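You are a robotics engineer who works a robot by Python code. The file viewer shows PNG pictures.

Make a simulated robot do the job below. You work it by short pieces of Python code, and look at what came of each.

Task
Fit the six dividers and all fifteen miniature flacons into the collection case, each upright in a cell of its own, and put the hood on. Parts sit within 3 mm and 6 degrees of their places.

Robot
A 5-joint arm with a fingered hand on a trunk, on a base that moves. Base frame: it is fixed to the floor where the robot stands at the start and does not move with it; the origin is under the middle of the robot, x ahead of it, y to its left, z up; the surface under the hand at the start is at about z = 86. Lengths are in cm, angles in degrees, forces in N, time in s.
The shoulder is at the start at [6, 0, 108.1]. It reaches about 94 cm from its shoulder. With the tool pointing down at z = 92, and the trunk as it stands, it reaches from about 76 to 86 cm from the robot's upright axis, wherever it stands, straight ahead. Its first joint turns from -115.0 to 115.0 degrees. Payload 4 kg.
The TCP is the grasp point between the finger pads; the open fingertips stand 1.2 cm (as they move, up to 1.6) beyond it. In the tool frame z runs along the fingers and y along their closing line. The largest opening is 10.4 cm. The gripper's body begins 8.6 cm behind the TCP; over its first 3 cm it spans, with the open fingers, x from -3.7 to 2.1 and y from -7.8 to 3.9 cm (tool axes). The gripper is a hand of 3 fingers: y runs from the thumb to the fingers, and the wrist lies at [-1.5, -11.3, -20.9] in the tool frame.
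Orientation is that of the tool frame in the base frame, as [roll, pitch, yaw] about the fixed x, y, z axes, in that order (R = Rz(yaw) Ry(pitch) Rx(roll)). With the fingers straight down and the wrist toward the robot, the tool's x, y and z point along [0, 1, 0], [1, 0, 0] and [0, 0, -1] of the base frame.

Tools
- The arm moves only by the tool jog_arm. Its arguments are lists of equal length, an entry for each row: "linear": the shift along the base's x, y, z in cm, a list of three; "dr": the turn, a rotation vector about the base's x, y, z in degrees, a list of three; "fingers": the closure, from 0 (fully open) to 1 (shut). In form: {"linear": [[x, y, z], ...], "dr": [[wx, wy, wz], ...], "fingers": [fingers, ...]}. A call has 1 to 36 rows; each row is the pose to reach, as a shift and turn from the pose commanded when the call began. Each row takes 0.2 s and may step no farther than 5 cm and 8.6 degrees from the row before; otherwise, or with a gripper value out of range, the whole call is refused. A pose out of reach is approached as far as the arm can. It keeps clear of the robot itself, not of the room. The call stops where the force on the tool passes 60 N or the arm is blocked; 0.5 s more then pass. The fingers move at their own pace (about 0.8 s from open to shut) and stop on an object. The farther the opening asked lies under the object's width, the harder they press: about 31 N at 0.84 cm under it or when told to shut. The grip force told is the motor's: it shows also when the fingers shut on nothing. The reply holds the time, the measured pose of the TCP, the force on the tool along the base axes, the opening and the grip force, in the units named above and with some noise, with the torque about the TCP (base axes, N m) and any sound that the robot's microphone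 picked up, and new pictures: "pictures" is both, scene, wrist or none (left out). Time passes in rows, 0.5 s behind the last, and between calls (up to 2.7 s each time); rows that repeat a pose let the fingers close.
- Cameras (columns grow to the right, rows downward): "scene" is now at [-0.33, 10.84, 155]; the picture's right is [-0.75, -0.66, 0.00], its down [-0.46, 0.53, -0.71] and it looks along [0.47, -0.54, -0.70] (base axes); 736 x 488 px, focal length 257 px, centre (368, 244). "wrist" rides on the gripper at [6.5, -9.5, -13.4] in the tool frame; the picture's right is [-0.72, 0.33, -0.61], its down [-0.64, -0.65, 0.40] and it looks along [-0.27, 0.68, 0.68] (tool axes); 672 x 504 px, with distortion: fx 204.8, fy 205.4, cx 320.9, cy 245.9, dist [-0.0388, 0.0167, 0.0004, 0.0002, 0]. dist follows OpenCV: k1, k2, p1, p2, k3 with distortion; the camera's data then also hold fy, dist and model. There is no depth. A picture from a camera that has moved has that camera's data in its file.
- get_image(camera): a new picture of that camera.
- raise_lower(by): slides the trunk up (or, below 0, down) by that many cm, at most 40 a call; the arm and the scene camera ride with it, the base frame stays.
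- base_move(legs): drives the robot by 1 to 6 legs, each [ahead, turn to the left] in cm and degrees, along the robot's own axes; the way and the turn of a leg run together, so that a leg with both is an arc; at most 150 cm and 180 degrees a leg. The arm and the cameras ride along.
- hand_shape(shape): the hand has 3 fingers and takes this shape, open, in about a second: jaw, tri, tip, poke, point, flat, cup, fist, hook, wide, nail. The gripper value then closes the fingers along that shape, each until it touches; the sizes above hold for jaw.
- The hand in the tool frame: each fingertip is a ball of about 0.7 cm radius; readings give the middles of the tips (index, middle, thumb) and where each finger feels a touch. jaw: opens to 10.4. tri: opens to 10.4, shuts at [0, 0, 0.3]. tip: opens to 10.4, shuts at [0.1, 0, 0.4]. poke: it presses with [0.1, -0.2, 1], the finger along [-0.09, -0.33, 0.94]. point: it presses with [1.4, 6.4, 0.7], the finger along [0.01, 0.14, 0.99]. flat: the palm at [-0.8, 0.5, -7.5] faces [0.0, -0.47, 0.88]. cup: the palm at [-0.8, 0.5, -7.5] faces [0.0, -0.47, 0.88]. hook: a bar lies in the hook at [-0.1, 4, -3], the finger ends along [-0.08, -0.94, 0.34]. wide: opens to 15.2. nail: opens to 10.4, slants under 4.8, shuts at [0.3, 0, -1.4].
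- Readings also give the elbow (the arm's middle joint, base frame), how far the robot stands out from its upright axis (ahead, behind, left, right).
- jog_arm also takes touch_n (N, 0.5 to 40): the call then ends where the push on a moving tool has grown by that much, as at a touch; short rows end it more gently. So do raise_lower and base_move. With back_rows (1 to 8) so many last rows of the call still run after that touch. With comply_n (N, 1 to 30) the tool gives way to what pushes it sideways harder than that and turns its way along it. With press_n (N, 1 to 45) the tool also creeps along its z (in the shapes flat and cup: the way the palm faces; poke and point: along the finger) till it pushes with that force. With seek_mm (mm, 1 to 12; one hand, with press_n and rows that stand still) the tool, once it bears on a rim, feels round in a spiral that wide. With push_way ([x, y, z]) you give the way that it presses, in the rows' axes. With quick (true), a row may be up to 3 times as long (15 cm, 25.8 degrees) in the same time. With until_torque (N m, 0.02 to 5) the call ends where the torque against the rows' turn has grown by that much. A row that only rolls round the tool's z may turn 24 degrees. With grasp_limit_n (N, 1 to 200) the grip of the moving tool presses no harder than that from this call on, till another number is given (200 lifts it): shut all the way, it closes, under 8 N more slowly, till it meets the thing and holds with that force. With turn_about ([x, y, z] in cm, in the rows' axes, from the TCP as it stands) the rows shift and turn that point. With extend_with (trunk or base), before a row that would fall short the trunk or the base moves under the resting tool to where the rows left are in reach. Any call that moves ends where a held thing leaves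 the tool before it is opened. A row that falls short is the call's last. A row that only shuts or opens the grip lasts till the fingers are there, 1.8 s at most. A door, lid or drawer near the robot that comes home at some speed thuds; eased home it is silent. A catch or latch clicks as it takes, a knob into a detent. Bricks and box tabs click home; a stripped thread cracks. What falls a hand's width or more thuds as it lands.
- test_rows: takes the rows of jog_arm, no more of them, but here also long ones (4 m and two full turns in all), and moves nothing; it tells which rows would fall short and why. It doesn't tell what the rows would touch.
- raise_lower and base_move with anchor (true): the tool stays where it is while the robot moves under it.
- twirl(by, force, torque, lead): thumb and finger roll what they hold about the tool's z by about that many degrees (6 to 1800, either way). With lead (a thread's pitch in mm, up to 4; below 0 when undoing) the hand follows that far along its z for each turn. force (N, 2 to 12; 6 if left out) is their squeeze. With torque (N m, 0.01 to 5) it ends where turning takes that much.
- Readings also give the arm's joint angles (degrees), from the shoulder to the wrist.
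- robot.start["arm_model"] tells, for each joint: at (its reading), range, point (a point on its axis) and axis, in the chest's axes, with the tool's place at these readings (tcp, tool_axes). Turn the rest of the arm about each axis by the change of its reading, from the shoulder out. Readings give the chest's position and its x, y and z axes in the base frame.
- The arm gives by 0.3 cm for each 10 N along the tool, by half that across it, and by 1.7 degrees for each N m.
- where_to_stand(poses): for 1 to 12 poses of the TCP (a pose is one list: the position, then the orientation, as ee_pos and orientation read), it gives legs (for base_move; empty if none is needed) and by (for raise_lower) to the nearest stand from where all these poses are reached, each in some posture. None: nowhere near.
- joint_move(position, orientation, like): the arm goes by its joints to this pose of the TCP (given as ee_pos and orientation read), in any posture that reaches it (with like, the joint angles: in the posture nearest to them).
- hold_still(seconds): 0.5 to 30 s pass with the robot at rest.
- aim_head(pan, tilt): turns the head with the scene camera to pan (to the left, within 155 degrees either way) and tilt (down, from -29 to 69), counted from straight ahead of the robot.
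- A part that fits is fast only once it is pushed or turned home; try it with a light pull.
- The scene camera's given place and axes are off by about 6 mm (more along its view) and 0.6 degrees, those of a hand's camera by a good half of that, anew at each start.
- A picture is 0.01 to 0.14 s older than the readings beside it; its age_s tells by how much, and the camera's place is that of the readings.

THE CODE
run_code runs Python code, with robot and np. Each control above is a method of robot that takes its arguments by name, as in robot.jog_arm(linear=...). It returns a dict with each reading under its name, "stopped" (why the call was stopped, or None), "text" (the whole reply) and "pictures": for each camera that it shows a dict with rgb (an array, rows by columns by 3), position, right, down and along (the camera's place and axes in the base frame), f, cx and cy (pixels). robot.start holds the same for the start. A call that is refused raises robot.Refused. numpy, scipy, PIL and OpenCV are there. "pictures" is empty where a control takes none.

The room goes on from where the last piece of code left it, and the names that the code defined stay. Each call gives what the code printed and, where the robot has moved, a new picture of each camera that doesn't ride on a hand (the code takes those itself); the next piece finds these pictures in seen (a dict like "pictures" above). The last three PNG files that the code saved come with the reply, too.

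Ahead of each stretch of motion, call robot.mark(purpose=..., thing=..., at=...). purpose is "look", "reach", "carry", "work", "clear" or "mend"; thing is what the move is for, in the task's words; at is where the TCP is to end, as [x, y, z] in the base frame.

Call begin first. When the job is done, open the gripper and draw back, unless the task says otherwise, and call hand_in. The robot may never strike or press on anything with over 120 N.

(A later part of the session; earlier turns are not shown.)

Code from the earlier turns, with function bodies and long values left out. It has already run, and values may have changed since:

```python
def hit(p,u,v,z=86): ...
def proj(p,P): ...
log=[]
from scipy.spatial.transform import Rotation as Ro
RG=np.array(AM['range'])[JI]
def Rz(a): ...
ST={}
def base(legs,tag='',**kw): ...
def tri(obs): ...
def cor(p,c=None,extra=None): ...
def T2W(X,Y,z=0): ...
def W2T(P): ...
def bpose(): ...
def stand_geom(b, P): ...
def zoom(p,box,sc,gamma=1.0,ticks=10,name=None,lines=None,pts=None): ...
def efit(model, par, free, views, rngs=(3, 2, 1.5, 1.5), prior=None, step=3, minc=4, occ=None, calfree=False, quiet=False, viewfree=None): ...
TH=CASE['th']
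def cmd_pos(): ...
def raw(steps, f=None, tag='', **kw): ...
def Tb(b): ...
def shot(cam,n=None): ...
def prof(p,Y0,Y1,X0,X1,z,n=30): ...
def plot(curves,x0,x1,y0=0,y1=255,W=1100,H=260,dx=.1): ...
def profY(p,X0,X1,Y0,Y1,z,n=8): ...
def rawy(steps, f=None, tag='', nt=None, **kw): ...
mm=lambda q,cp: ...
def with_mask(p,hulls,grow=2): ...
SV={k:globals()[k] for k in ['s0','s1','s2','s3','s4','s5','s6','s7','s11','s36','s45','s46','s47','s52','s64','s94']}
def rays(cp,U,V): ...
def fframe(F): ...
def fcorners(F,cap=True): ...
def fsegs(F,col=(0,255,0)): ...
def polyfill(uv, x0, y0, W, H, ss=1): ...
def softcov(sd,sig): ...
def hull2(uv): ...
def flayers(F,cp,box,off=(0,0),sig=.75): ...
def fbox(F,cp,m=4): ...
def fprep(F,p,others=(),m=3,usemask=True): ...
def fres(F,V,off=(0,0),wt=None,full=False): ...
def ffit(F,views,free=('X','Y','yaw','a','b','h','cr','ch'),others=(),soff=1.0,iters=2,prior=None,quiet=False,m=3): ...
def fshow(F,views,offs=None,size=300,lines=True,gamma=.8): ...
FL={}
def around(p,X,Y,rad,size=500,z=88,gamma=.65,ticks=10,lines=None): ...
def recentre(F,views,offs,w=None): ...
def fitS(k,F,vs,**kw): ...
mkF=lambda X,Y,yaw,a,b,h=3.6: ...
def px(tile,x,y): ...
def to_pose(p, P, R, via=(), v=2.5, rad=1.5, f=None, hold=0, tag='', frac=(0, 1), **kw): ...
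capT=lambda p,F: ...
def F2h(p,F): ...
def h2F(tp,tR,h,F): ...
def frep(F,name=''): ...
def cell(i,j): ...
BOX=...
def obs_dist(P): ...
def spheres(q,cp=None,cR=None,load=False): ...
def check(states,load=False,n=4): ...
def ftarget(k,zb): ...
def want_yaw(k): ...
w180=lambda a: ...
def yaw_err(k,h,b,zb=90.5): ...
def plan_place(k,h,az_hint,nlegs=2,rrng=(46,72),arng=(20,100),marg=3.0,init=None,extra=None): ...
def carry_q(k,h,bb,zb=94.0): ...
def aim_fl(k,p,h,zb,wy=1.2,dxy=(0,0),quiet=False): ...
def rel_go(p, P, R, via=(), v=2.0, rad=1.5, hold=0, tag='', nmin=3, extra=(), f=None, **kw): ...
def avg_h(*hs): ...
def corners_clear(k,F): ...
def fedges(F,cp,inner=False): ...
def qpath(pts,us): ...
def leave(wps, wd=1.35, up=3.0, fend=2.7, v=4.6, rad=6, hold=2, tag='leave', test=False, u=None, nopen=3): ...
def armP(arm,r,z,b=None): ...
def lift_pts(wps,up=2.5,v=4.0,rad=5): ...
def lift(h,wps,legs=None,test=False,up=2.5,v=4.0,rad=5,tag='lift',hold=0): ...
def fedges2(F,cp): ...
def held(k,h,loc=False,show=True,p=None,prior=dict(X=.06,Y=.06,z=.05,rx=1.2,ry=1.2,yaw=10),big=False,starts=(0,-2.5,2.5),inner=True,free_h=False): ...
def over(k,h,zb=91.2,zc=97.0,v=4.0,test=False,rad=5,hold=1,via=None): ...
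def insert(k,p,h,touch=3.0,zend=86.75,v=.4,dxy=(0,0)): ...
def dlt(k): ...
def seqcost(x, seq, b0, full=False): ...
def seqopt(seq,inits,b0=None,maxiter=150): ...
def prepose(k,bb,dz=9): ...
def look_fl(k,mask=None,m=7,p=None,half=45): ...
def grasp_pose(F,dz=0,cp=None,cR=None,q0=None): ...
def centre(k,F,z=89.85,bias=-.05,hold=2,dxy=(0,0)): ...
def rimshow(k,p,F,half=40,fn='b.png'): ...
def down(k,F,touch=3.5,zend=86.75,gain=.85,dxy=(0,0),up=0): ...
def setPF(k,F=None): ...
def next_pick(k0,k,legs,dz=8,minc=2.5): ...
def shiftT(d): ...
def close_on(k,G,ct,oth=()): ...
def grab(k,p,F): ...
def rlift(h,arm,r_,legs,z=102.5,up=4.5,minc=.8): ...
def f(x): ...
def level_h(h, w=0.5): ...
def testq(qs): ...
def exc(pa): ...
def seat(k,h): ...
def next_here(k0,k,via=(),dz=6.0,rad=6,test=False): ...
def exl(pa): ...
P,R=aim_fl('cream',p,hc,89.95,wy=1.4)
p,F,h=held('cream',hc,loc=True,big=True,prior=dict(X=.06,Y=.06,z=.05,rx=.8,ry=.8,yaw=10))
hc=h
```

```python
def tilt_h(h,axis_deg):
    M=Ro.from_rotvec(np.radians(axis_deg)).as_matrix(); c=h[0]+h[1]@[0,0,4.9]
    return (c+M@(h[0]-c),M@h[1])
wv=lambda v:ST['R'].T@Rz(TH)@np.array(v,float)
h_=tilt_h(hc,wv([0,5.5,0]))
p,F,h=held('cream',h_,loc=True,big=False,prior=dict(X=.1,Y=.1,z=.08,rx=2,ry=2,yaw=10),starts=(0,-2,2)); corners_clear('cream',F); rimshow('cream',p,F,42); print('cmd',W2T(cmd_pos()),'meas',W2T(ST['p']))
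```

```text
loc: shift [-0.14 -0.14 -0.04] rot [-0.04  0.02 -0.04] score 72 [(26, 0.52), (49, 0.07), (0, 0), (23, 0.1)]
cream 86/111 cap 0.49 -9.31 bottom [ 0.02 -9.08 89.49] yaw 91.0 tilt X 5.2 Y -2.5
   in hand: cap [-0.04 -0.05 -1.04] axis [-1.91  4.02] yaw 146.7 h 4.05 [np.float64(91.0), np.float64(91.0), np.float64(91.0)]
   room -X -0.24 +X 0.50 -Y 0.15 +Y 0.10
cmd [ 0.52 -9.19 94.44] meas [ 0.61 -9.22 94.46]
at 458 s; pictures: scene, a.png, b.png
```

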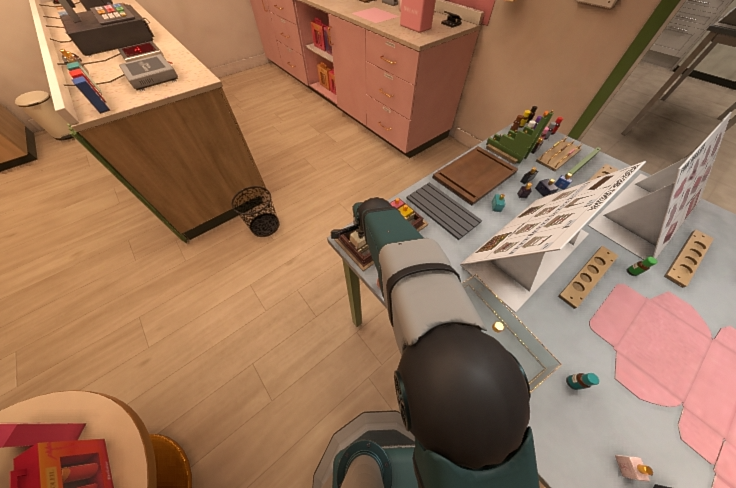

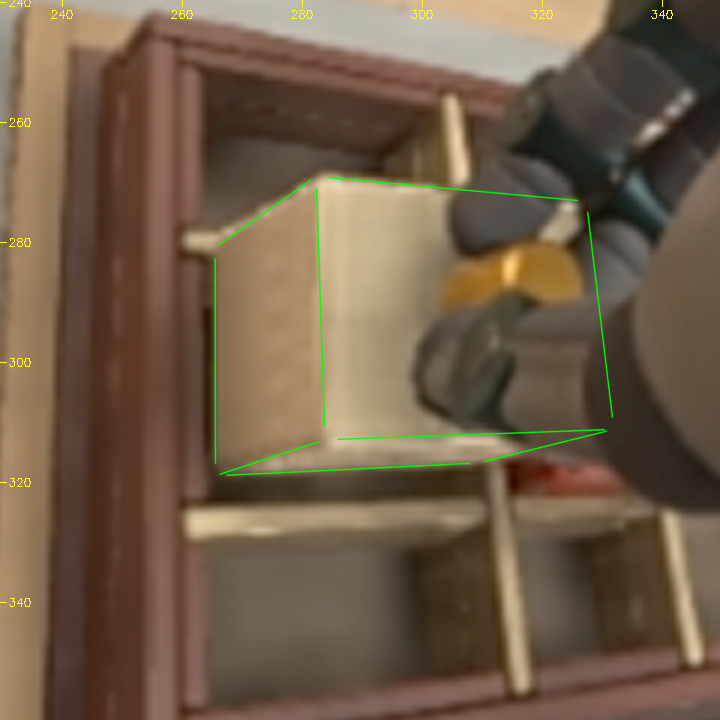

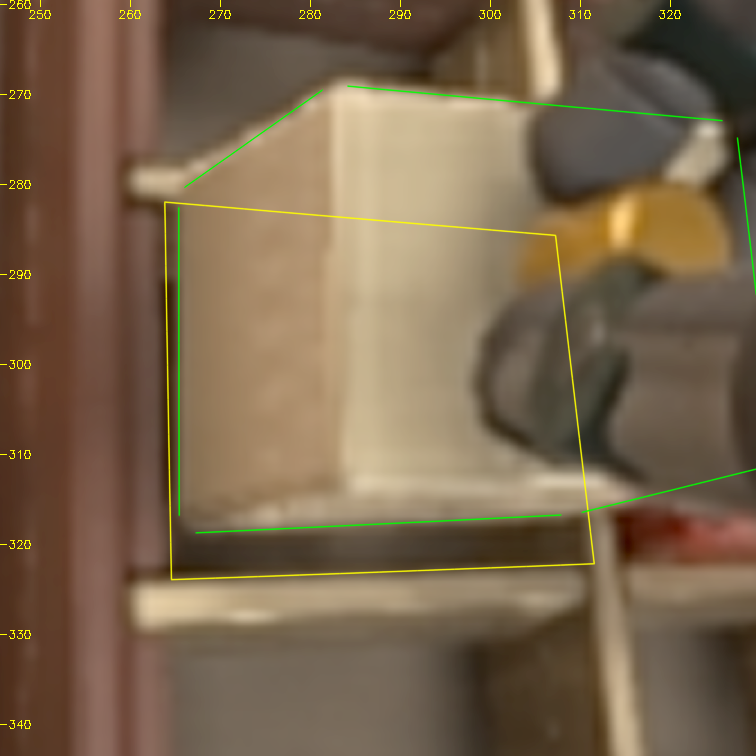

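```python
robot.mark(purpose='mend',thing='cream flacon',at=(ST['p']+[0,0,.5]).round(1).tolist())
r=raw([(0,0,.3),(0,0,.55),(0,0,.55),(0,0,.55)],tag='free cream')
p=shot('wrist'); p['extra']=np.zeros(6)
best=None
for h0 in (h,hc,avg_h(h,hc)):
    p_,F_,h_=held('cream',h0,loc=(best is None),p=p,show=False,prior=dict(X=.1,Y=.1,z=.08,rx=1.5,ry=1.5,yaw=10),starts=(0,))
    e=efit.last['res'][0]; sc=np.exp(-.5*(e/.3)**2).sum()
    if best is None or sc>best[0]: best=(sc,F_,h_)
_,F,h=best; corners_clear('cream',F); rimshow('cream',p,F,42); print('cmd',W2T(cmd_pos()),'meas',W2T(ST['p']))
```

```text
STOP: None time_s 459.3 | ee_pos [17.98, -64.62, 95.0] | orientation [178.3, -2.5, -129.0] | wrist_force [1.1, 0.0, -1.8] | ft_torque [0.01, 0.0, 0.0] | width 0.7 | grip_force 8.0 | joint angles [-98.1, 44.5, 0.0, 76.9, 0.0, 19.9, 4.1] | robot x, y, heading [72.15, -109.1, 45.9] | chest position [72.15, -108.97, 109.24]
  >> mean force: [0.06, 0.02, -0.86]
  >> touch: [[0.31, 0.65, 0.29], [-0.69, 0.55, 0.39], [-0.11, -0.53, 0.21]]
  >> joints allow a turn about the tool's z of: [0.0, 0.0]
loc: shift [-0.12 -0.07 -0.06] rot [-0.01  0.02 -0.01] score 75 [(23, 0.31), (49, 0.06), (0, 0), (28, 0.2)]
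cream 61/99 cap 0.49 -9.27 bottom [ 0.03 -8.91 90.1 ] yaw 92.8 tilt X 5.2 Y -4.0
   in hand: cap [-0.03 -0.07 -1.09] axis [-3.14  4.89] yaw 144.8 h 4.05 [np.float64(92.8)]
cream 84/124 cap 0.47 -9.29 bottom [ 0.31 -9.41 90.07] yaw 91.4 tilt X 1.9 Y 1.4
   in hand: cap [-0.06  0.03 -1.09] axis [-0.36 -0.81] yaw 146.3 h 4.05 [np.float64(91.4)]
cream 84/124 cap 0.49 -9.31 bottom [ 0.31 -9.42 90.1 ] yaw 91.4 tilt X 2.1 Y 1.3
   in hand: cap [-0.05  0.   -1.13] axis [-0.31 -0.63] yaw 146.4 h 4.05 [np.float64(91.4)]
   room -X 0.02 +X 0.19 -Y -0.20 +Y 0.43
cmd [ 0.5  -9.15 95.  ] meas [ 0.49 -9.22 95.  ]
at 459 s; pictures: scene, b.png
```

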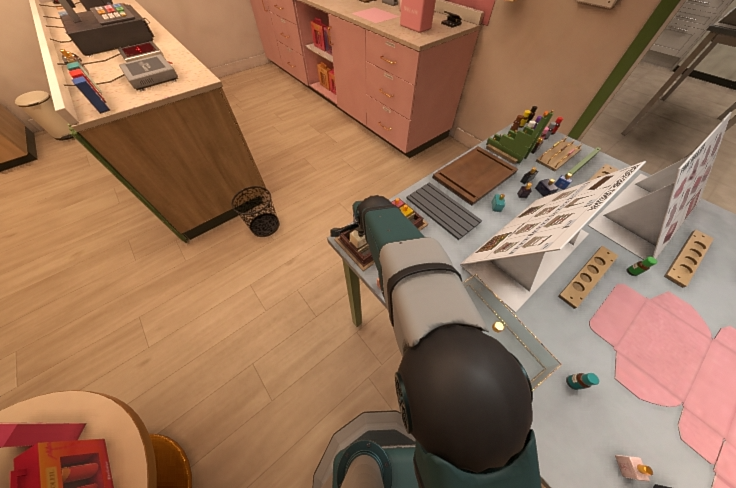

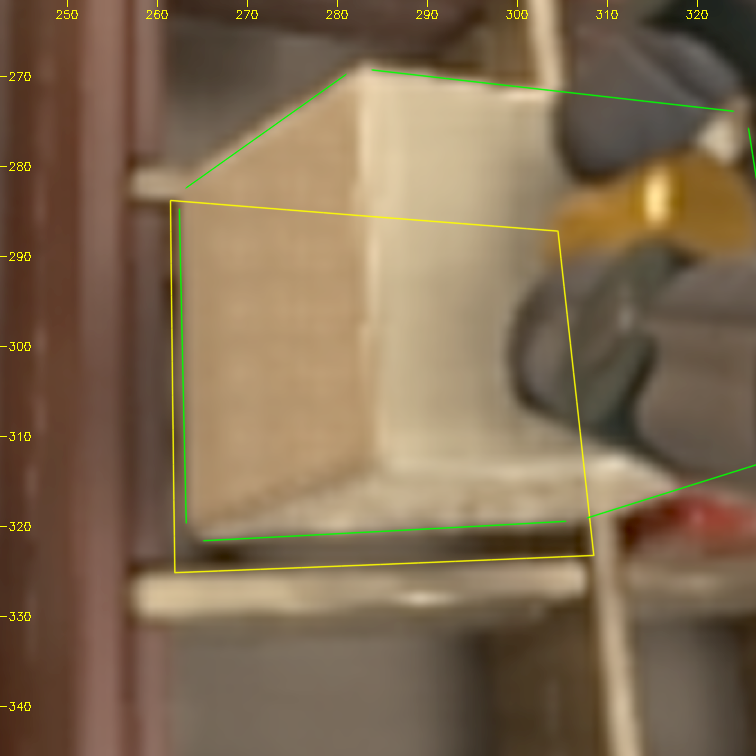

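```python
hc=h
robot.mark(purpose='carry',thing='cream flacon',at=(ftarget('cream',86.9)+[0,0,5.0]).round(1).tolist())
r=raw([(.09,.16,-.1),(.12,.23,-.22),(.12,.23,-.22),(.12,.23,-.22)],tag='centre cream')
p,F,h=held('cream',hc,loc=True,big=True,prior=dict(X=.06,Y=.06,z=.05,rx=.8,ry=.8,yaw=10)); corners_clear('cream',F); print('cmd',W2T(cmd_pos()),'meas',W2T(ST['p']),'pic',W2T(p['tp'])); rimshow('cream',p,F,42)
```

```text
STOP: None time_s 460.2 | ee_pos [18.03, -64.34, 94.93] | orientation [178.2, -2.4, -129.2] | wrist_force [0.1, 0.2, -0.6] | ft_torque [0.0, 0.02, 0.01] | width 0.7 | grip_force 8.2 | joint angles [-97.9, 44.7, 0.0, 76.7, 0.0, 19.8, 3.9] | robot x, y, heading [72.15, -109.1, 45.9] | chest position [72.15, -108.97, 109.24]
  >> mean force: [0.13, -0.05, -1.3]
  >> touch: [[0.26, 0.66, 0.28], [-0.71, 0.58, 0.4], [-0.13, -0.57, 0.32]]
  >> joints allow a turn about the tool's z of: [0.0, 0.0]
loc: shift [-0.11 -0.1  -0.06] rot [-0.01  0.03 -0.03] score 77 [(26, 0.19), (47, 0.05), (0, 0), (22, 0.21)]
cream 87/123 cap 0.54 -9.04 bottom [ 0.38 -9.15 89.95] yaw 91.2 tilt X 1.8 Y 1.2
   in hand: cap [-0.04  0.01 -1.13] axis [-0.43 -0.82] yaw 146.5 h 4.05 [np.float64(91.4), np.float64(91.2), np.float64(91.4)]
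   room -X 0.10 +X 0.12 -Y 0.09 +Y 0.16
cmd [ 0.63 -8.93 94.77] meas [ 0.51 -8.94 94.93] pic [ 0.62 -8.98 94.92]
at 460 s; pictures: scene, a.png, b.png
```

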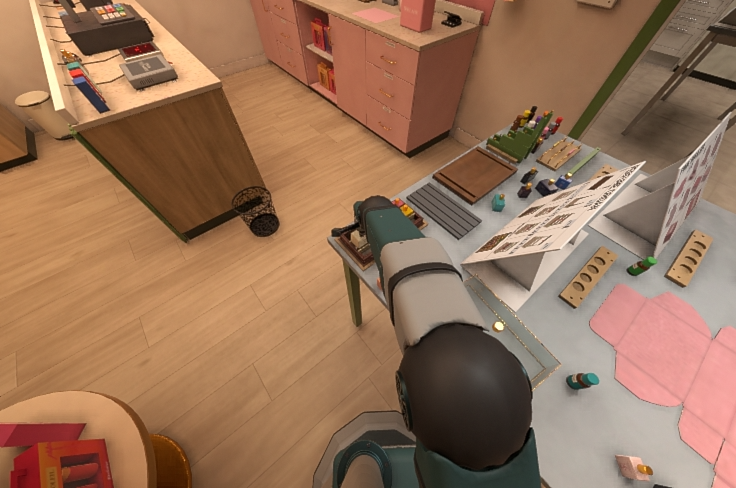

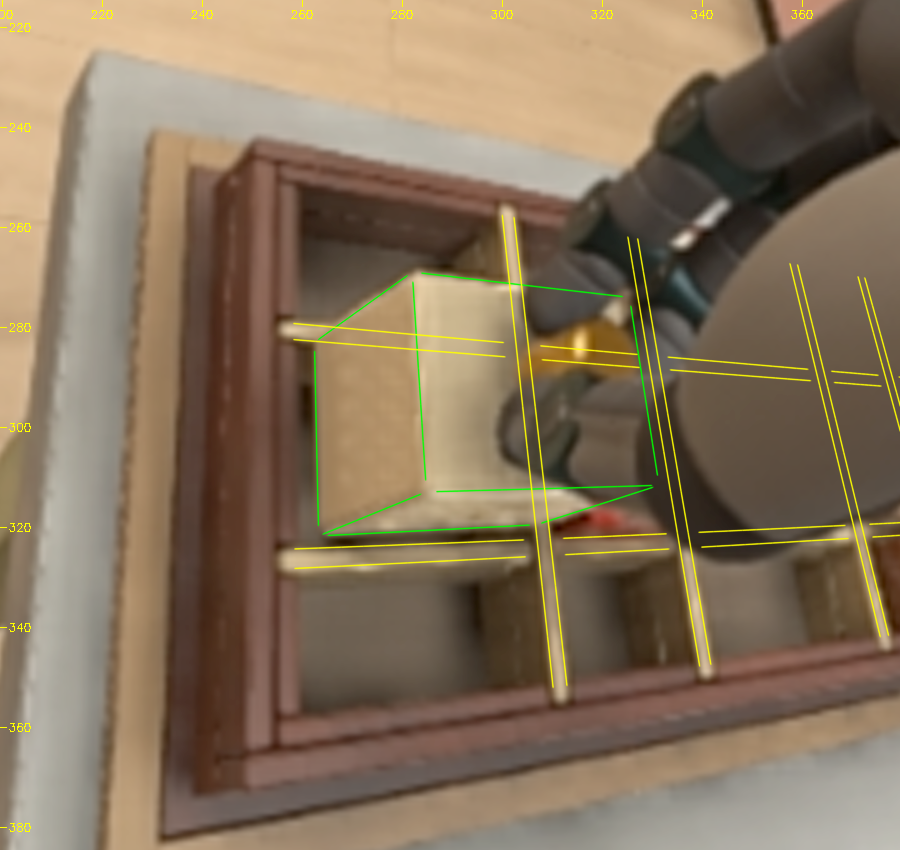

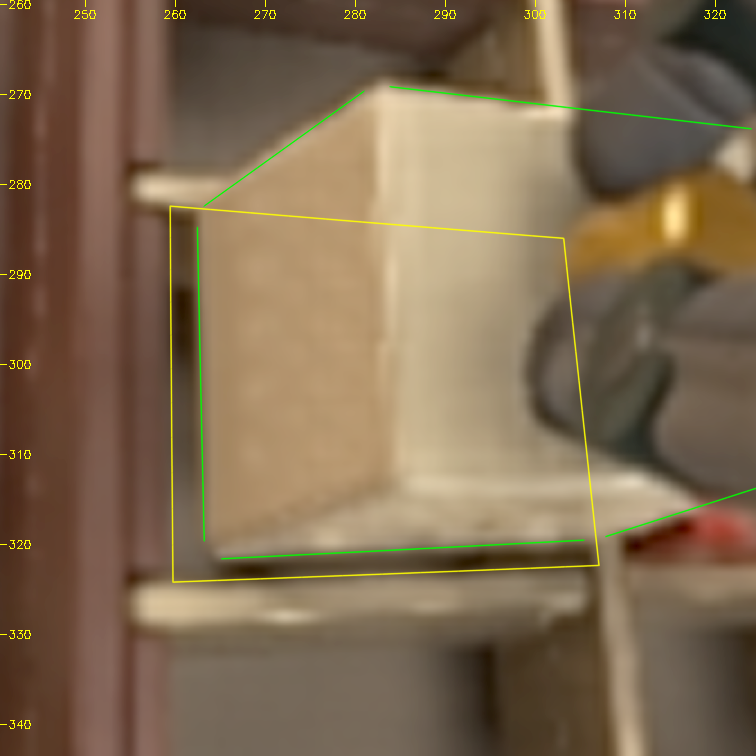

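```python
hc=h; z0=ST['p'][2]
r=raw([(.03,.02,-.15),(.03,.02,-.4),(.03,.02,-.75),(0,0,-1.25),(-.04,-.02,-1.8),(-.08,-.04,-2.3),(-.1,-.05,-2.7),(-.1,-.05,-2.95),(-.1,-.05,-3.1)],tag='insert cream',touch_n=3.5); print(ST['p'][2]-z0)
p2,F2=seat('cream',hc)
```

```text
STOP: stopped in row 9: the force on the tool changed by as much as was asked; the commanded pose now lies on the row's line, as far along as the tool got time_s 462.5 | ee_pos [18.04, -64.42, 92.03] | orientation [178.4, -2.5, -128.9] | wrist_force [0.4, -0.7, 0.6] | ft_torque [-0.01, 0.03, -0.01] | width 0.88 | grip_force 8.0 | joint angles [-98.0, 47.2, 0.0, 77.1, 0.0, 16.9, 4.0] | robot x, y, heading [72.15, -109.1, 45.9] | chest position [72.16, -108.99, 109.24]
  >> touch: [[0.36, 0.72, 0.33], [-0.73, 0.67, 0.38], [-0.13, -0.52, 0.2]]
  >> joints allow a turn about the tool's z of: [0.0, 0.0]
  >> stopped in row 9: the force on the tool changed by as much as was asked; the commanded pose now lies on the row's line, as far along as the tool got
-2.9000000000000057
loc: shift [-0.07 -0.11  0.01] rot [-0.02  0.06 -0.09] score 62 [(20, 0.21), (40, 0.07), (0, 0), (13, 0.24)]
cream cap 0.40 -9.16 bottom [ 0.24 -9.27 87.16] yaw 91.3 tilt X 1.8 Y 1.3
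   room -X -0.05 +X 0.26 -Y -0.04 +Y 0.28
at 463 s; pictures: scene, b.png
```

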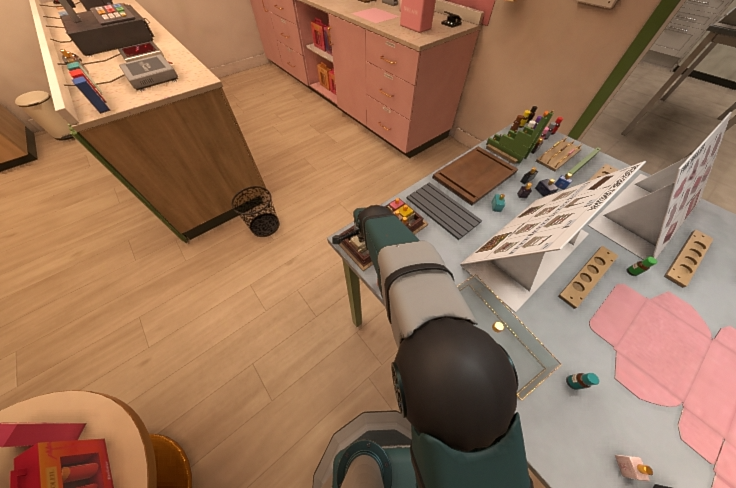

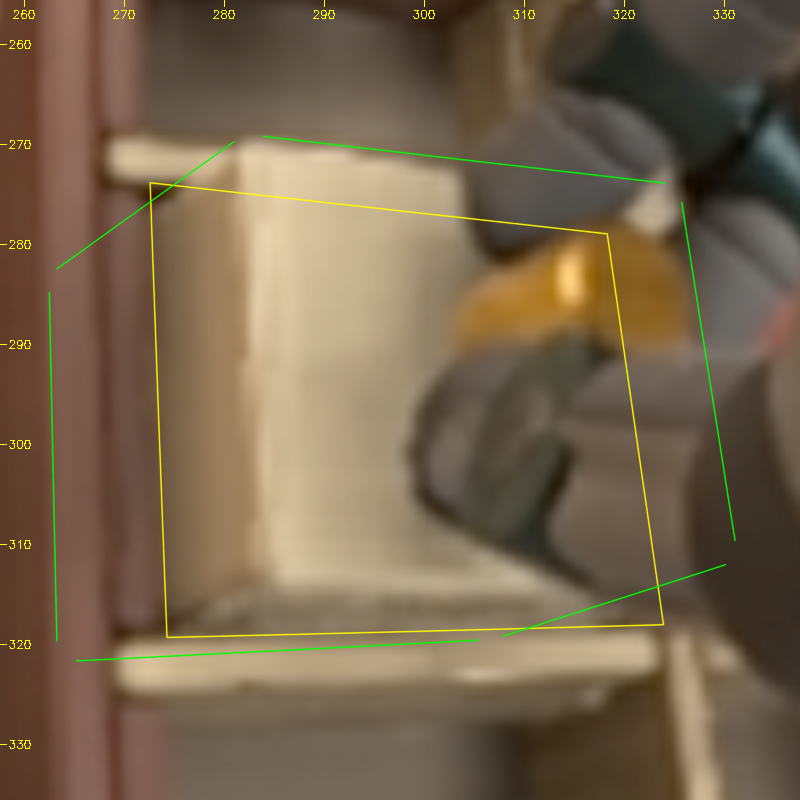

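```python
setPF('cream')
next_here('cream','lpink',via=[T2W(38,-4,101),T2W(63,0.5,100.5)],dz=7,rad=10,test=True)
for v in ['s108','s107']:
    if v in SV: print(v,Tb(np.r_[SV[v]['position'][:2],0]))
print(list(SV.keys())[-12:])
```

```text
[75.17 -1.11 98.38] [-18.84   1.06 137.87   1.78   0.02] (np.float64(64.84303874589628), np.float64(42.682089554391275), np.float64(18.830135448173024)) [('lpink', -1.4), ('bbox', -0.5), ('tealb', 9.3), ('hood', 12.1)]
rows 28 [('bbox', 2.1), ('knob', 4.8), ('case', 5.3), ('lpink', 5.6)]
s107 [ 14.62 -22.91   6.81]
['L4', 'L6', 'L12', 'L13', 'L19', 'L25', 'L36', 'L71', 'L94', 'L109', 's107', 's106']
at 463 s; pictures: scene
```

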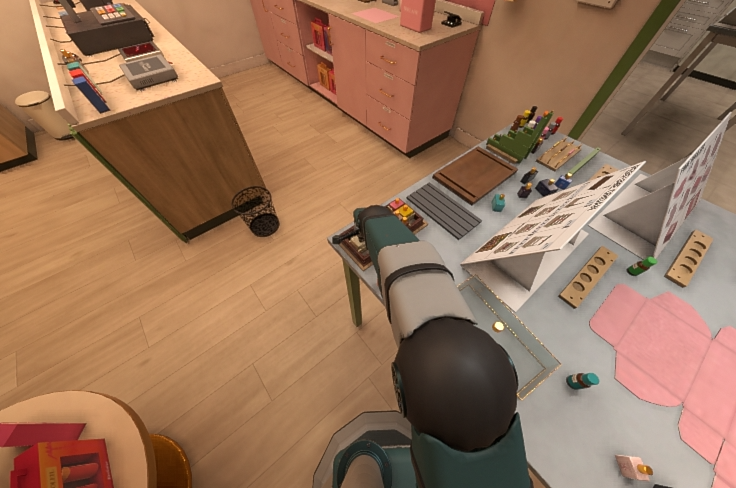

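```python
for i,(t,r_) in list(enumerate(log))[-62:]:
    if 'scene' in r_.get('pictures',{}): print(i,t,r_['time_s'],end=' | ')
print()
def spic(i): 
    p=dict(log[i][1]['pictures']['scene']); return p
ids=[i for i,(t,r_) in enumerate(log) if t in('to case brown','to case red','to case yellow') ]; print(ids)
for i,fn in zip(ids,'abc'):
    c=cor(spic(i)); u,v=np.ravel(proj(c,T2W(84,-6,90)[None]))[:2].astype(int); x0,x1,y0,y1,zt=BOX['bbox']
    cs=[T2W(x,y,zt) for x,y in((x0,y0),(x1,y0),(x1,y1),(x0,y1))]; Ls=[(cs[j],cs[(j+1)%4]) for j in range(4)]+[(q_,q_*[1,1,0]+[0,0,86]) for q_ in cs]
    zoom(c,(max(0,u-60),max(0,v-50),min(736,u+60),min(488,v+50)),7,.6,20,fn+'.png',lines=Ls)
```

```text
127 to case white 318.1 | 135 to brown 336.1 | 139 to case brown 344.4 | 144 to tan 359.7 | 149 to case tan 372.1 | 153 to yellow 387.4 | 157 to case yellow 399.5 | 159 turn 404.7 | 167 to case red 427.4 | 168 trim red 429.2 | 175 to case cream 451.5 | 
[139, 157, 167]
at 463 s; pictures: a.png, b.png, c.png
```

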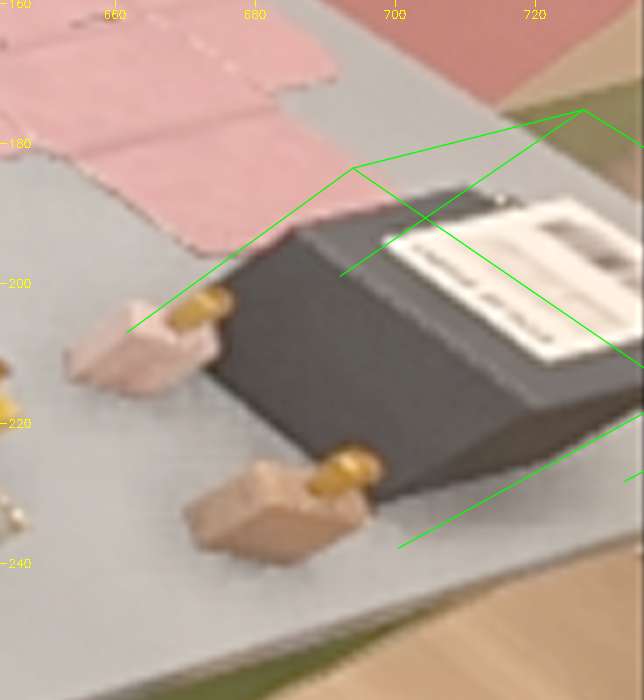

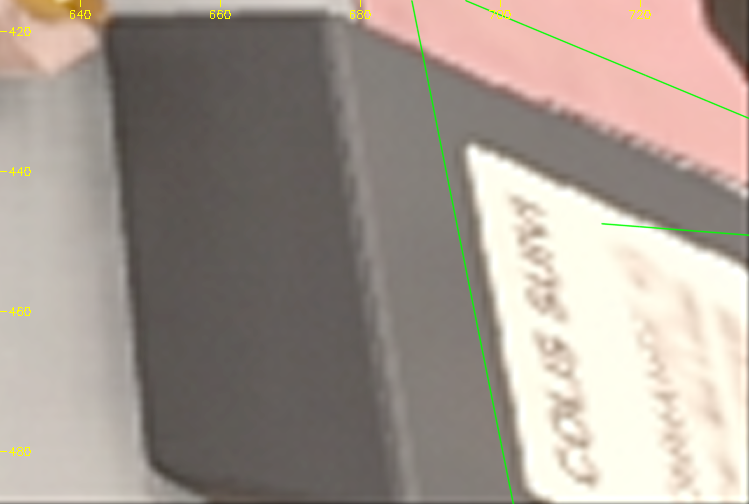

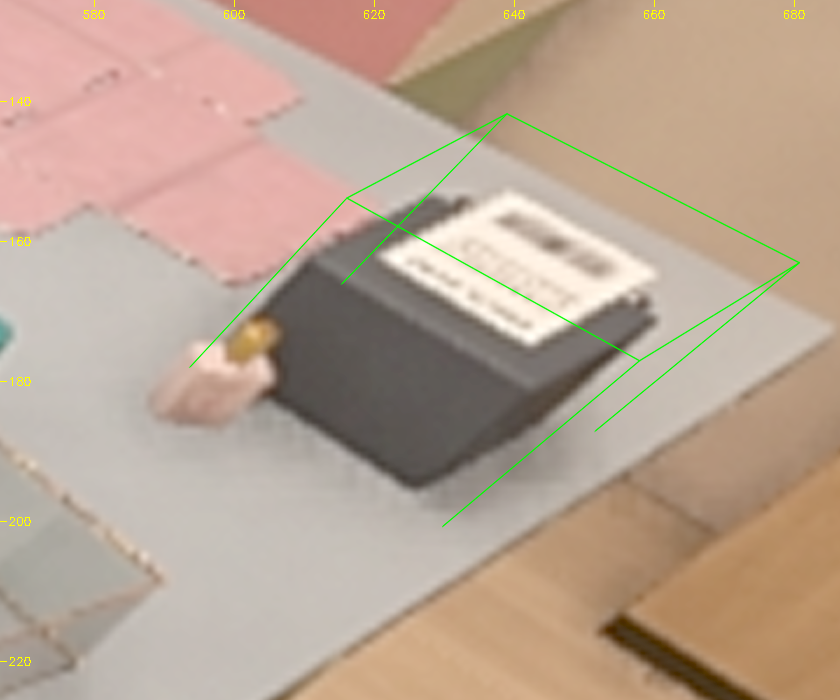

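```python
ca,cb,cc=[cor(spic(i)) for i in (139,157,167)]
P1,e1=tri([(ca,686,192.5),(cb,675.5,417.5),(cc,611.5,162.5)]); print('top far',W2T(P1),e1)
P2,e2=tri([(ca,720,218),(cc,642.5,181)]); print('top near',W2T(P2),e2)
print('bottom near',W2T(hit(cb,650,482)),W2T(hit(cc,626,195.5)),'bottom far',W2T(hit(cb,643.5,418.5)))
```

```text
top far [80.27  0.55 93.2 ] [0.24, 0.9, 0.49]
top near [ 79.15 -10.9   93.55] [0.33, 0.26]
bottom near [ 80.15 -10.83  86.  ] [ 80.44 -10.79  86.  ] bottom far [80.36  0.62 86.  ]
at 463 s; pictures: none, as the robot has not moved
```

```python
BOX['bbox']=(79.9,93,-11.3,1,93.8)
r=next_here('cream','lpink',via=[T2W(38,-4,101),T2W(63,0.5,100.5)],dz=6.5,rad=10)
p,F=look_fl('lpink')
```

```text
[75.17 -1.11 97.88] [-18.84   1.77 138.14   0.8    0.02] (np.float64(64.84303839516586), np.float64(42.68208910096153), np.float64(18.83013509744262)) [('lpink', -1.4), ('bbox', 1.3), ('tealb', 9.3), ('hood', 12.1)]
rows 28 [('bbox', 4.6), ('knob', 4.8), ('lpink', 5.1), ('case', 5.3)]
STOP: None time_s 468.7 | ee_pos [93.01, -65.47, 97.71] | orientation [177.4, -0.1, 154.9] | wrist_force [-0.1, -0.3, 0.2] | ft_torque [0.01, -0.01, -0.02] | width 2.4 | grip_force 0.0 | joint angles [-19.0, 1.6, 0.0, 138.6, 0.0, 0.3, 0.1] | robot x, y, heading [72.15, -109.1, 45.9] | chest position [72.18, -108.99, 109.24]
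  >> mean force: [0.23, -0.01, -0.21]
  >> joints allow a turn about the tool's z of: [0.0, 0.0]
X=75.40(0.01) Y=-1.11(0.01) yaw=-44.00(0.32) h=3.99(0.03) ch=2.04(0.02) rms [12.7] offs [[0.0, 0.0]]
X=75.44(0.02) Y=-1.07(0.01) yaw=-44.17(0.31) a=3.36(0.01) b=2.17(0.02) h=3.92(0.04) ch=2.02(0.02) rms [12.7] offs [[0.0, 0.0]]
   moved from the estimate by [ 0.04 -0.04 -1.94] dims 3.31 2.1
at 469 s; pictures: scene, c.png, a.png, b.png
```

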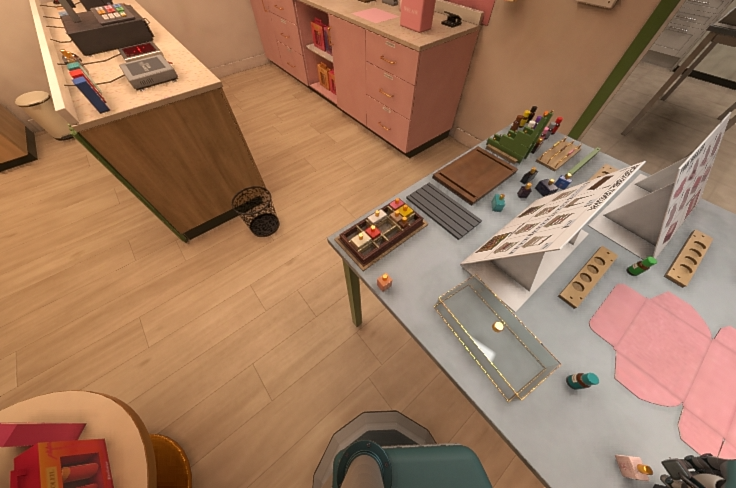

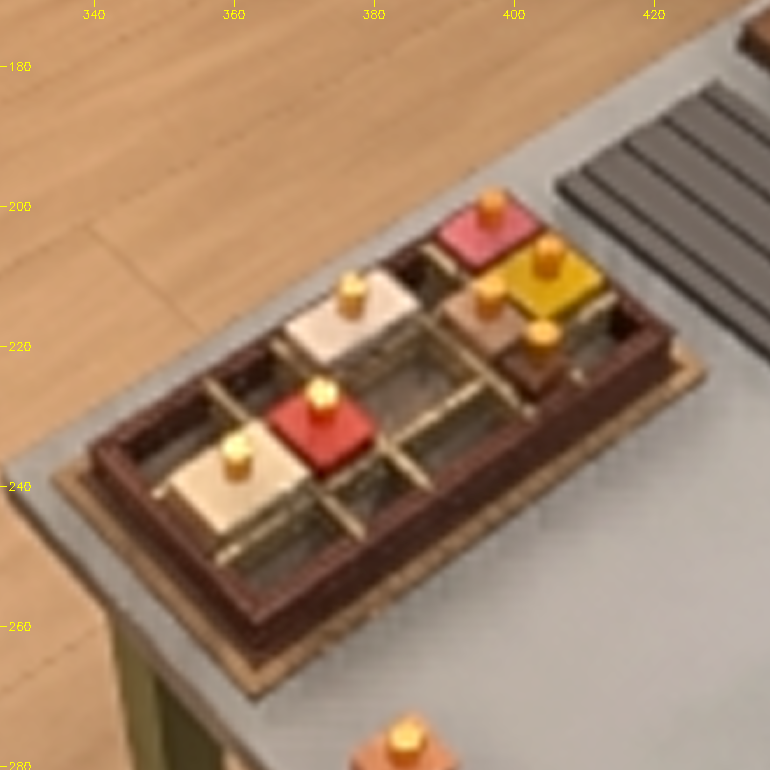

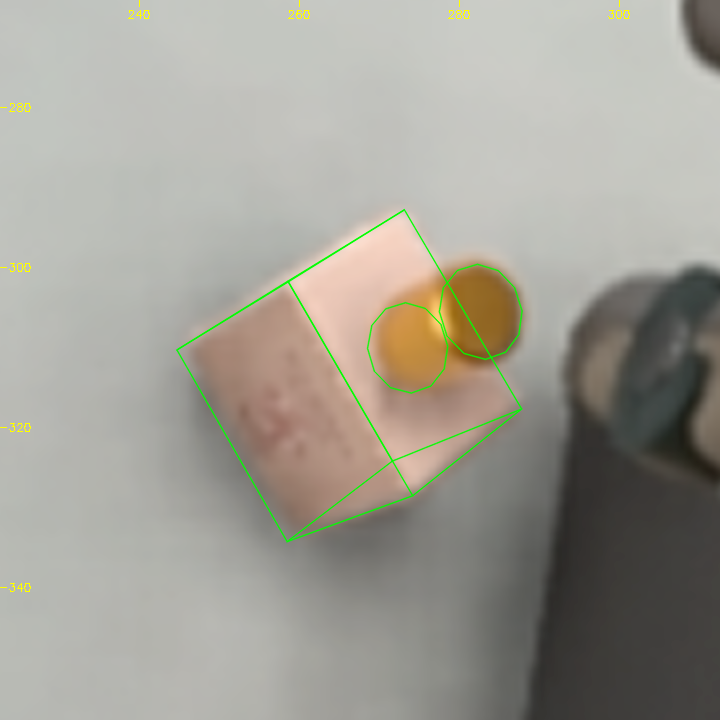

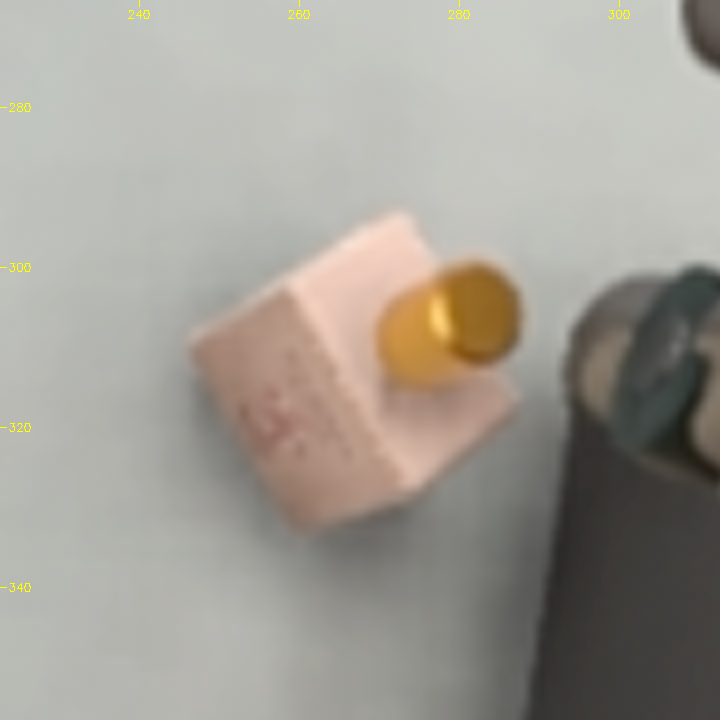

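```python
F=dict(F,h=3.92,ch=2.0,X=F['X']+.04,Y=F['Y']+.04)
P,R,q,e=grasp_pose(F,0,q0=ST['q']); print(q,e,RG[2]); t=testq([q]); print(t[:100])
if t.startswith('every'): hl=grab('lpink',p,F)
```

```text
[-18.76  12.22 140.34 -11.86   0.01] 1.2419870475823234e-07 [  2. 147.]
every row is in reach
fingertips at the last pose, as now bent (base frame): [[93.5, -63.4, 91.1], [
STOP: None time_s 470.2 | ee_pos [93.3, -65.46, 91.31] | orientation [177.7, 0.0, 154.8] | wrist_force [0.1, 0.8, 0.0] | ft_torque [-0.01, 0.02, 0.0] | width 2.4 | grip_force 0.1 | joint angles [-18.7, 12.3, 0.0, 140.4, 0.0, -11.8, 0.0] | robot x, y, heading [72.15, -109.1, 45.9] | chest position [72.18, -108.98, 109.24]
  >> mean force: [0.13, -0.11, 0.2]
  >> joints allow a turn about the tool's z of: [0.0, 0.0]
X=75.36(0.01) Y=-1.19(0.01) yaw=-43.06(0.26) rms [8.5] offs [[0.0, 0.0]]
cap top in tool [-0.1   0.04 -0.68]
STOP: None time_s 471.8 | ee_pos [93.21, -65.59, 91.37] | orientation [177.7, 0.0, 154.8] | wrist_force [0.5, -0.8, 0.3] | ft_torque [0.03, 0.01, -0.03] | width 0.6 | grip_force 5.8 | joint angles [-18.8, 12.0, 0.0, 140.5, 0.0, -11.7, 0.0] | robot x, y, heading [72.15, -109.1, 45.9] | chest position [72.18, -108.99, 109.24]
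  >> mean force: [-0.11, -0.02, 0.62]
  >> touch: [[0.21, 0.85, 0.44], [-0.72, 0.59, 0.23], [-0.12, -0.41, 0.31]]
  >> joints allow a turn about the tool's z of: [0.0, 0.0]
[[0.64, 1.11, 0.38], [-1.12, 1.01, 0.49], [0.03, -1.05, 0.3]]
X=75.57(0.01) Y=-1.03(0.01) yaw=-43.68(0.22) rms [9.] offs [[0.0, 0.0]]
cap top in tool [-0.22  0.19 -0.51]
at 472 s; pictures: scene, b.png, a.png
```

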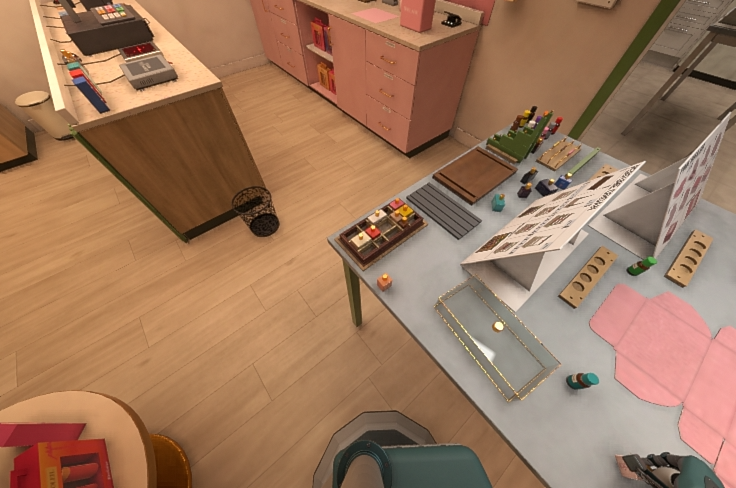

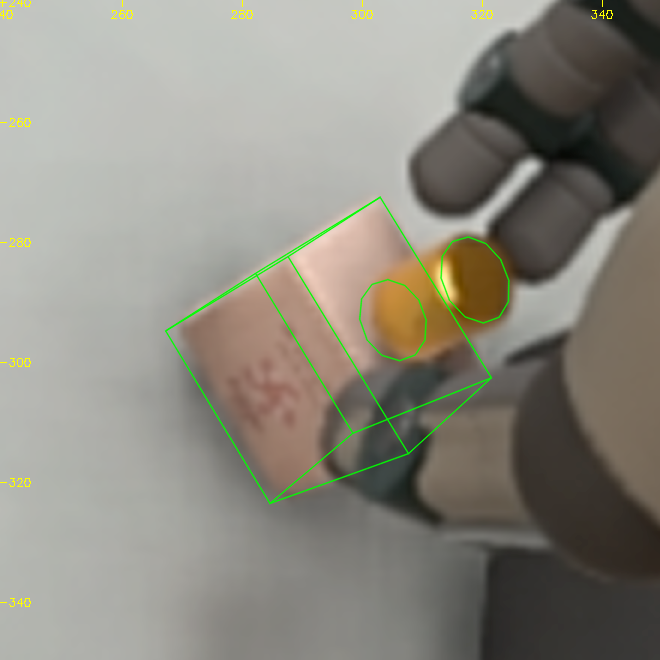

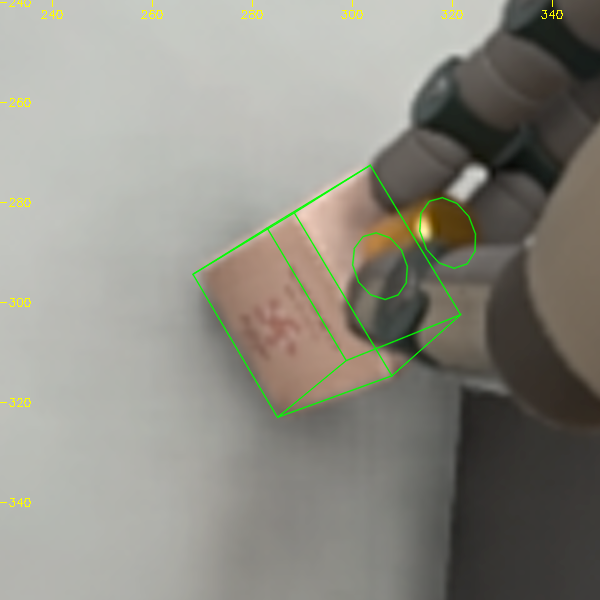

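```python
robot.mark(purpose='carry',thing='light pink flacon',at=(ftarget('lpink',86.9)+[0,0,5.3]).round(1).tolist())
def exo(pa):
    a,rr,aa=stand_geom(pa[-1],T2W(14.9,-12.2,0)); return .3*max(0,rr-70)**2+.3*max(0,47-rr)**2+.3*max(0,aa-98)**2+.002*(Tb(pa[-1])[2]+70)**2
for nl,init in ((1,[[-130,-115]]),(2,[[-50,-55],[-75,-60]])):
    legs,bb=plan_place('lpink',hl,25,nl,rrng=(48,72),arng=(20,96),marg=4.5,extra=exo,init=init); print(stand_geom(bb,T2W(14.9,-12.2,0)))
    for arm,r_ in [(25,46),(40,48),(55,48)]:
        lift(hl,[armP(arm,r_,103.5)],legs,up=7,test=True)
```

```text
legs [[-143.12, -125.48]] end [-54.9 -26.8 -72.7] az 25.0 r 63.6 arm 97.6 yaw err 0.01 ik 0.00 {'basket': 7.7, 'foot': 9.5, 'tier': 6.0}
  arm as it is: [('bbox', 2.8), ('hood', 15.6), ('tealb', 19.4), ('knob', 26.9)] ends at [-26.8 -66.   91.5]
(np.float64(8.647401488160902), np.float64(70.97717961921337), np.float64(88.11449819043764))
rows 8 [('bbox', 1.1), ('tealb', 7.4), ('hood', 12.5), ('knob', 24.2)] end [ 71.4   3.2 103.5] [-25.    0.1 128.5  12.2  -0.2]
  drive [('bbox', 6.3), ('tealb', 11.8), ('hood', 13.1), ('knob', 26.0)] ends [-21.  -65.5 103.5]
rows 11 [('bbox', 1.1), ('tealb', 4.2), ('hood', 4.9), ('knob', 13.9)] end [ 59.3   5.8 103.5] [-40.    3.2 124.9  12.6  -0.2]
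  drive [('hood', 5.1), ('tealb', 6.5), ('knob', 14.5), ('bbox', 16.4)] ends [-11.9 -57.2 103.5]
rows 14 [('bbox', 1.1), ('knob', 3.5), ('tealb', 3.9), ('hood', 4.1)] end [ 47.1   3.1 103.5] [-55.    3.2 124.9  12.6  -0.2]
  drive [('knob', 3.7), ('hood', 4.9), ('tealb', 12.1), ('sheetA', 12.2)] ends [ -6.9 -45.7 103.5]
legs [[-2.14, -17.64], [-120.4, -99.27]] end [-44.5 -21.9 -64.1] az 24.9 r 51.3 arm 89.0 yaw err 0.01 ik 0.00 {'legR': 4.5, 'table': 5.3}
  arm as it is: [('bbox', -6.3), ('tealb', 10.7), ('hood', 12.9), ('knob', 23.4)] ends at [-10.9 -56.5  91.5]
(np.float64(6.607690385817086), np.float64(58.760885860794396), np.float64(77.50478708809385))
rows 8 [('bbox', 1.1), ('tealb', 7.4), ('hood', 12.5), ('knob', 24.2)] end [ 71.4   3.2 103.5] [-25.    0.1 128.5  12.2  -0.2]
  drive [('bbox', 4.1), ('tealb', 8.2), ('hood', 13.4), ('knob', 25.8)] ends [ -5.2 -55.1 103.5]
rows 11 [('bbox', 1.1), ('tealb', 4.2), ('hood', 4.9), ('knob', 13.9)] end [ 59.3   5.8 103.5] [-40.    3.2 124.9  12.6  -0.2]
  drive [('tealb', 4.9), ('hood', 5.1), ('bbox', 5.9), ('knob', 14.8)] ends [  2.5 -45.5 103.5]
rows 14 [('bbox', 1.1), ('knob', 3.5), ('tealb', 3.9), ('hood', 4.1)] end [ 47.1   3.1 103.5] [-55.    3.2 124.9  12.6  -0.2]
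  drive [('knob', 4.1), ('hood', 4.9), ('tealb', 5.1), ('sheetA', 7.4)] ends [  5.7 -33.4 103.5]
at 472 s; pictures: none, as the robot has not moved
```

```python
r=lift(hl,[armP(50,48,103.8)],legs,up=7,hold=2)
p,F,h=held('lpink',hl,prior=dict(X=.1,Y=.1,z=.05,rx=1.,ry=1.,yaw=10),starts=(0,-4,4),free_h=True); print(r['fingertips'])
legs,bb=plan_place('lpink',level_h(h,.4),25,2,rrng=(50,72),arng=(20,95),marg=5.5,extra=exo,init=legs)
```

```text
rows 13 [('bbox', 1.1), ('tealb', 4.0), ('hood', 4.6), ('knob', 6.6)] end [ 51.1   4.4 103.8] [-50.    2.9 124.7  13.2  -0.2]
  drive [('hood', 5.2), ('tealb', 5.4), ('knob', 7.4), ('sheetA', 10.1)] ends [  5.  -37.5 103.8]
STOP: None time_s 474.9 | ee_pos [69.7, -56.99, 103.82] | orientation [177.9, -0.1, -173.8] | wrist_force [0.4, 0.2, -0.7] | ft_torque [-0.01, -0.03, -0.03] | width 0.5 | grip_force 7.6 | joint angles [-50.2, 3.0, 0.0, 124.4, 0.0, 13.4, 0.1] | robot x, y, heading [72.15, -109.1, 45.9] | chest position [72.17, -108.98, 109.24]
  >> mean force: [-0.03, 0.39, -0.79]
  >> touch: [[0.25, 0.67, 0.37], [-0.74, 0.59, 0.27], [-0.1, -0.5, 0.28]]
  >> joints allow a turn about the tool's z of: [0.0, 0.0]
lpink 67/82 cap 51.12 4.75 bottom [51.16  4.82 98.46] yaw -12.4 tilt X -0.5 Y -0.8
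   in hand: cap [-0.27  0.16 -0.47] axis [-0.67 -1.56] yaw -154.5 h 3.84 [np.float64(-12.4), np.float64(-13.1), np.float64(-12.4)]
[[0.61, 0.99, 0.33], [-1.12, 1.01, 0.49], [0.03, -1.05, 0.3]]
legs [[-5.04, -19.05], [-118.42, -97.85]] end [-45.  -23.  -64.1] az 25.7 r 52.2 arm 89.8 yaw err 0.00 ik 0.00 {'legR': 5.5, 'table': 5.5}
  arm as it is: [('hood', 5.3), ('tealb', 5.5), ('knob', 7.5), ('sheetA', 10.3)] ends at [  4.7 -38.4 103.9]
at 475 s; pictures: scene, a.png
```

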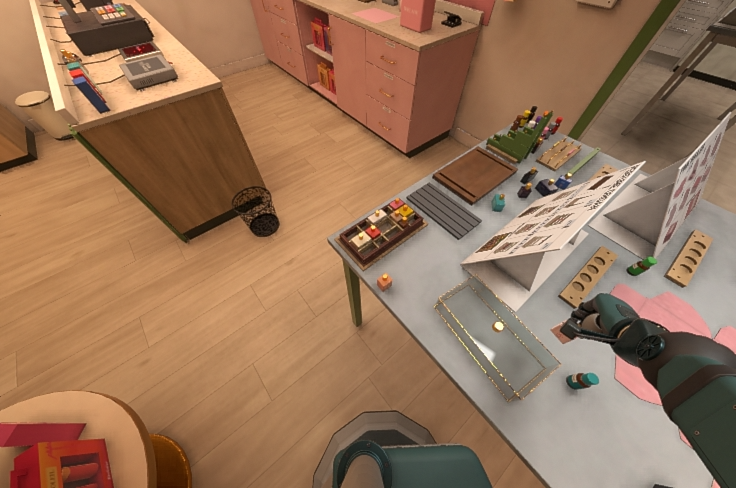

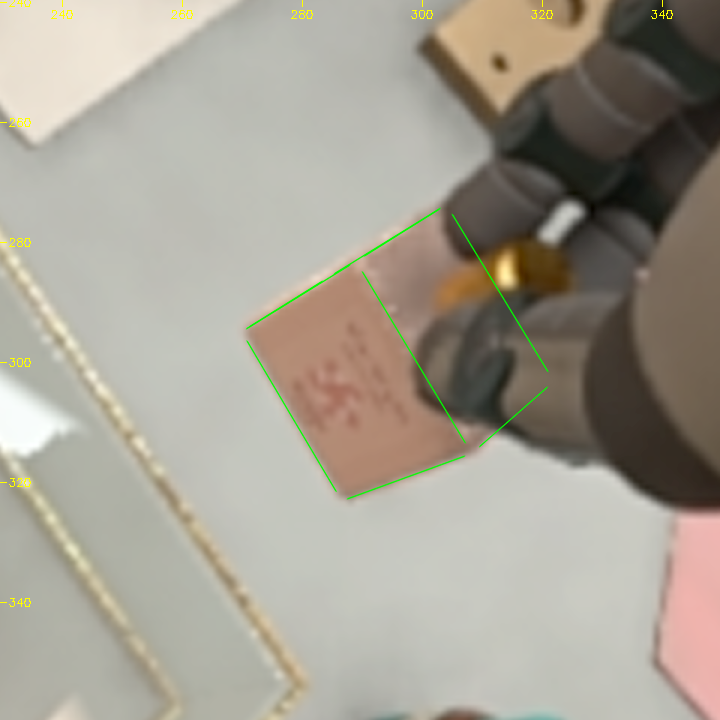

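```python
FL['lpink']['h']=3.87; hl=h
r=base(legs,'to case lpink'); print(Tb(bpose()))
p,F,h=held('lpink',hl,starts=(0,-3,3),prior=dict(X=.06,Y=.06,z=.05,rx=.8,ry=.8,yaw=10)); hl=level_h(h,.3); print(yaw_err('lpink',hl,bpose()),W2T(ST['p']))
over('lpink',hl,zb=90.3,zc=97.5,v=4.5,test=True)
```

```text
STOP: None time_s 482.3 | ee_pos [19.58, -94.52, 103.76] | orientation [177.9, -0.2, 69.6] | wrist_force [0.1, 0.1, -1.1] | ft_torque [-0.02, 0.03, 0.01] | width 0.49 | grip_force 7.5 | joint angles [-50.2, 3.1, 0.0, 124.5, 0.0, 13.3, 0.1] | robot x, y, heading [-28.12, -73.48, -70.6] | chest position [-28.02, -73.54, 109.27]
  >> touch: [[0.36, 0.7, 0.33], [-0.79, 0.55, 0.28], [-0.1, -0.41, 0.35]]
  >> cut short: leg 2
[-44.13 -23.53 -63.76]
lpink 51/79 cap 5.81 -39.05 bottom [  5.85 -39.12  98.45] yaw -129.6 tilt X -0.4 Y 0.8
   in hand: cap [-0.32  0.21 -0.59] axis [-0.71 -1.52] yaw -153.9 h 3.87 [np.float64(-129.6), np.float64(-131.1), np.float64(-129.5)]
(np.float64(0.26818433384713103), array([-90.82,  16.8 , 122.29,   2.16,   0.79]), np.float64(6.26098218637751e-12)) [  5.62 -38.72 103.76]
rows 15 [('orange', 8.1), ('hood', 21.2), ('sheetA', 22.2), ('sheetfoot', 32.7)]
[[  5.6 -37.8 103.7]
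 [  5.5 -36.  103.7]
 [  5.3 -33.3 103.6]
 [  5.1 -29.7 103.5]
 [  4.8 -25.2 103.4]
 [  4.6 -20.8 103.3]
 [  4.3 -16.3 103.1]
 [  4.1 -12.2 103. ]
 [  3.9  -8.6 102.9]
 [  3.7  -5.8 102. ]
 [  3.6  -4.5 100. ]
 [  3.6  -4.1  98.1]
 [  3.6  -4.1  96.7]
 [  3.6  -4.1  95.9]
 [  3.6  -4.1  95.6]]
at 482 s; pictures: scene, a.png
```

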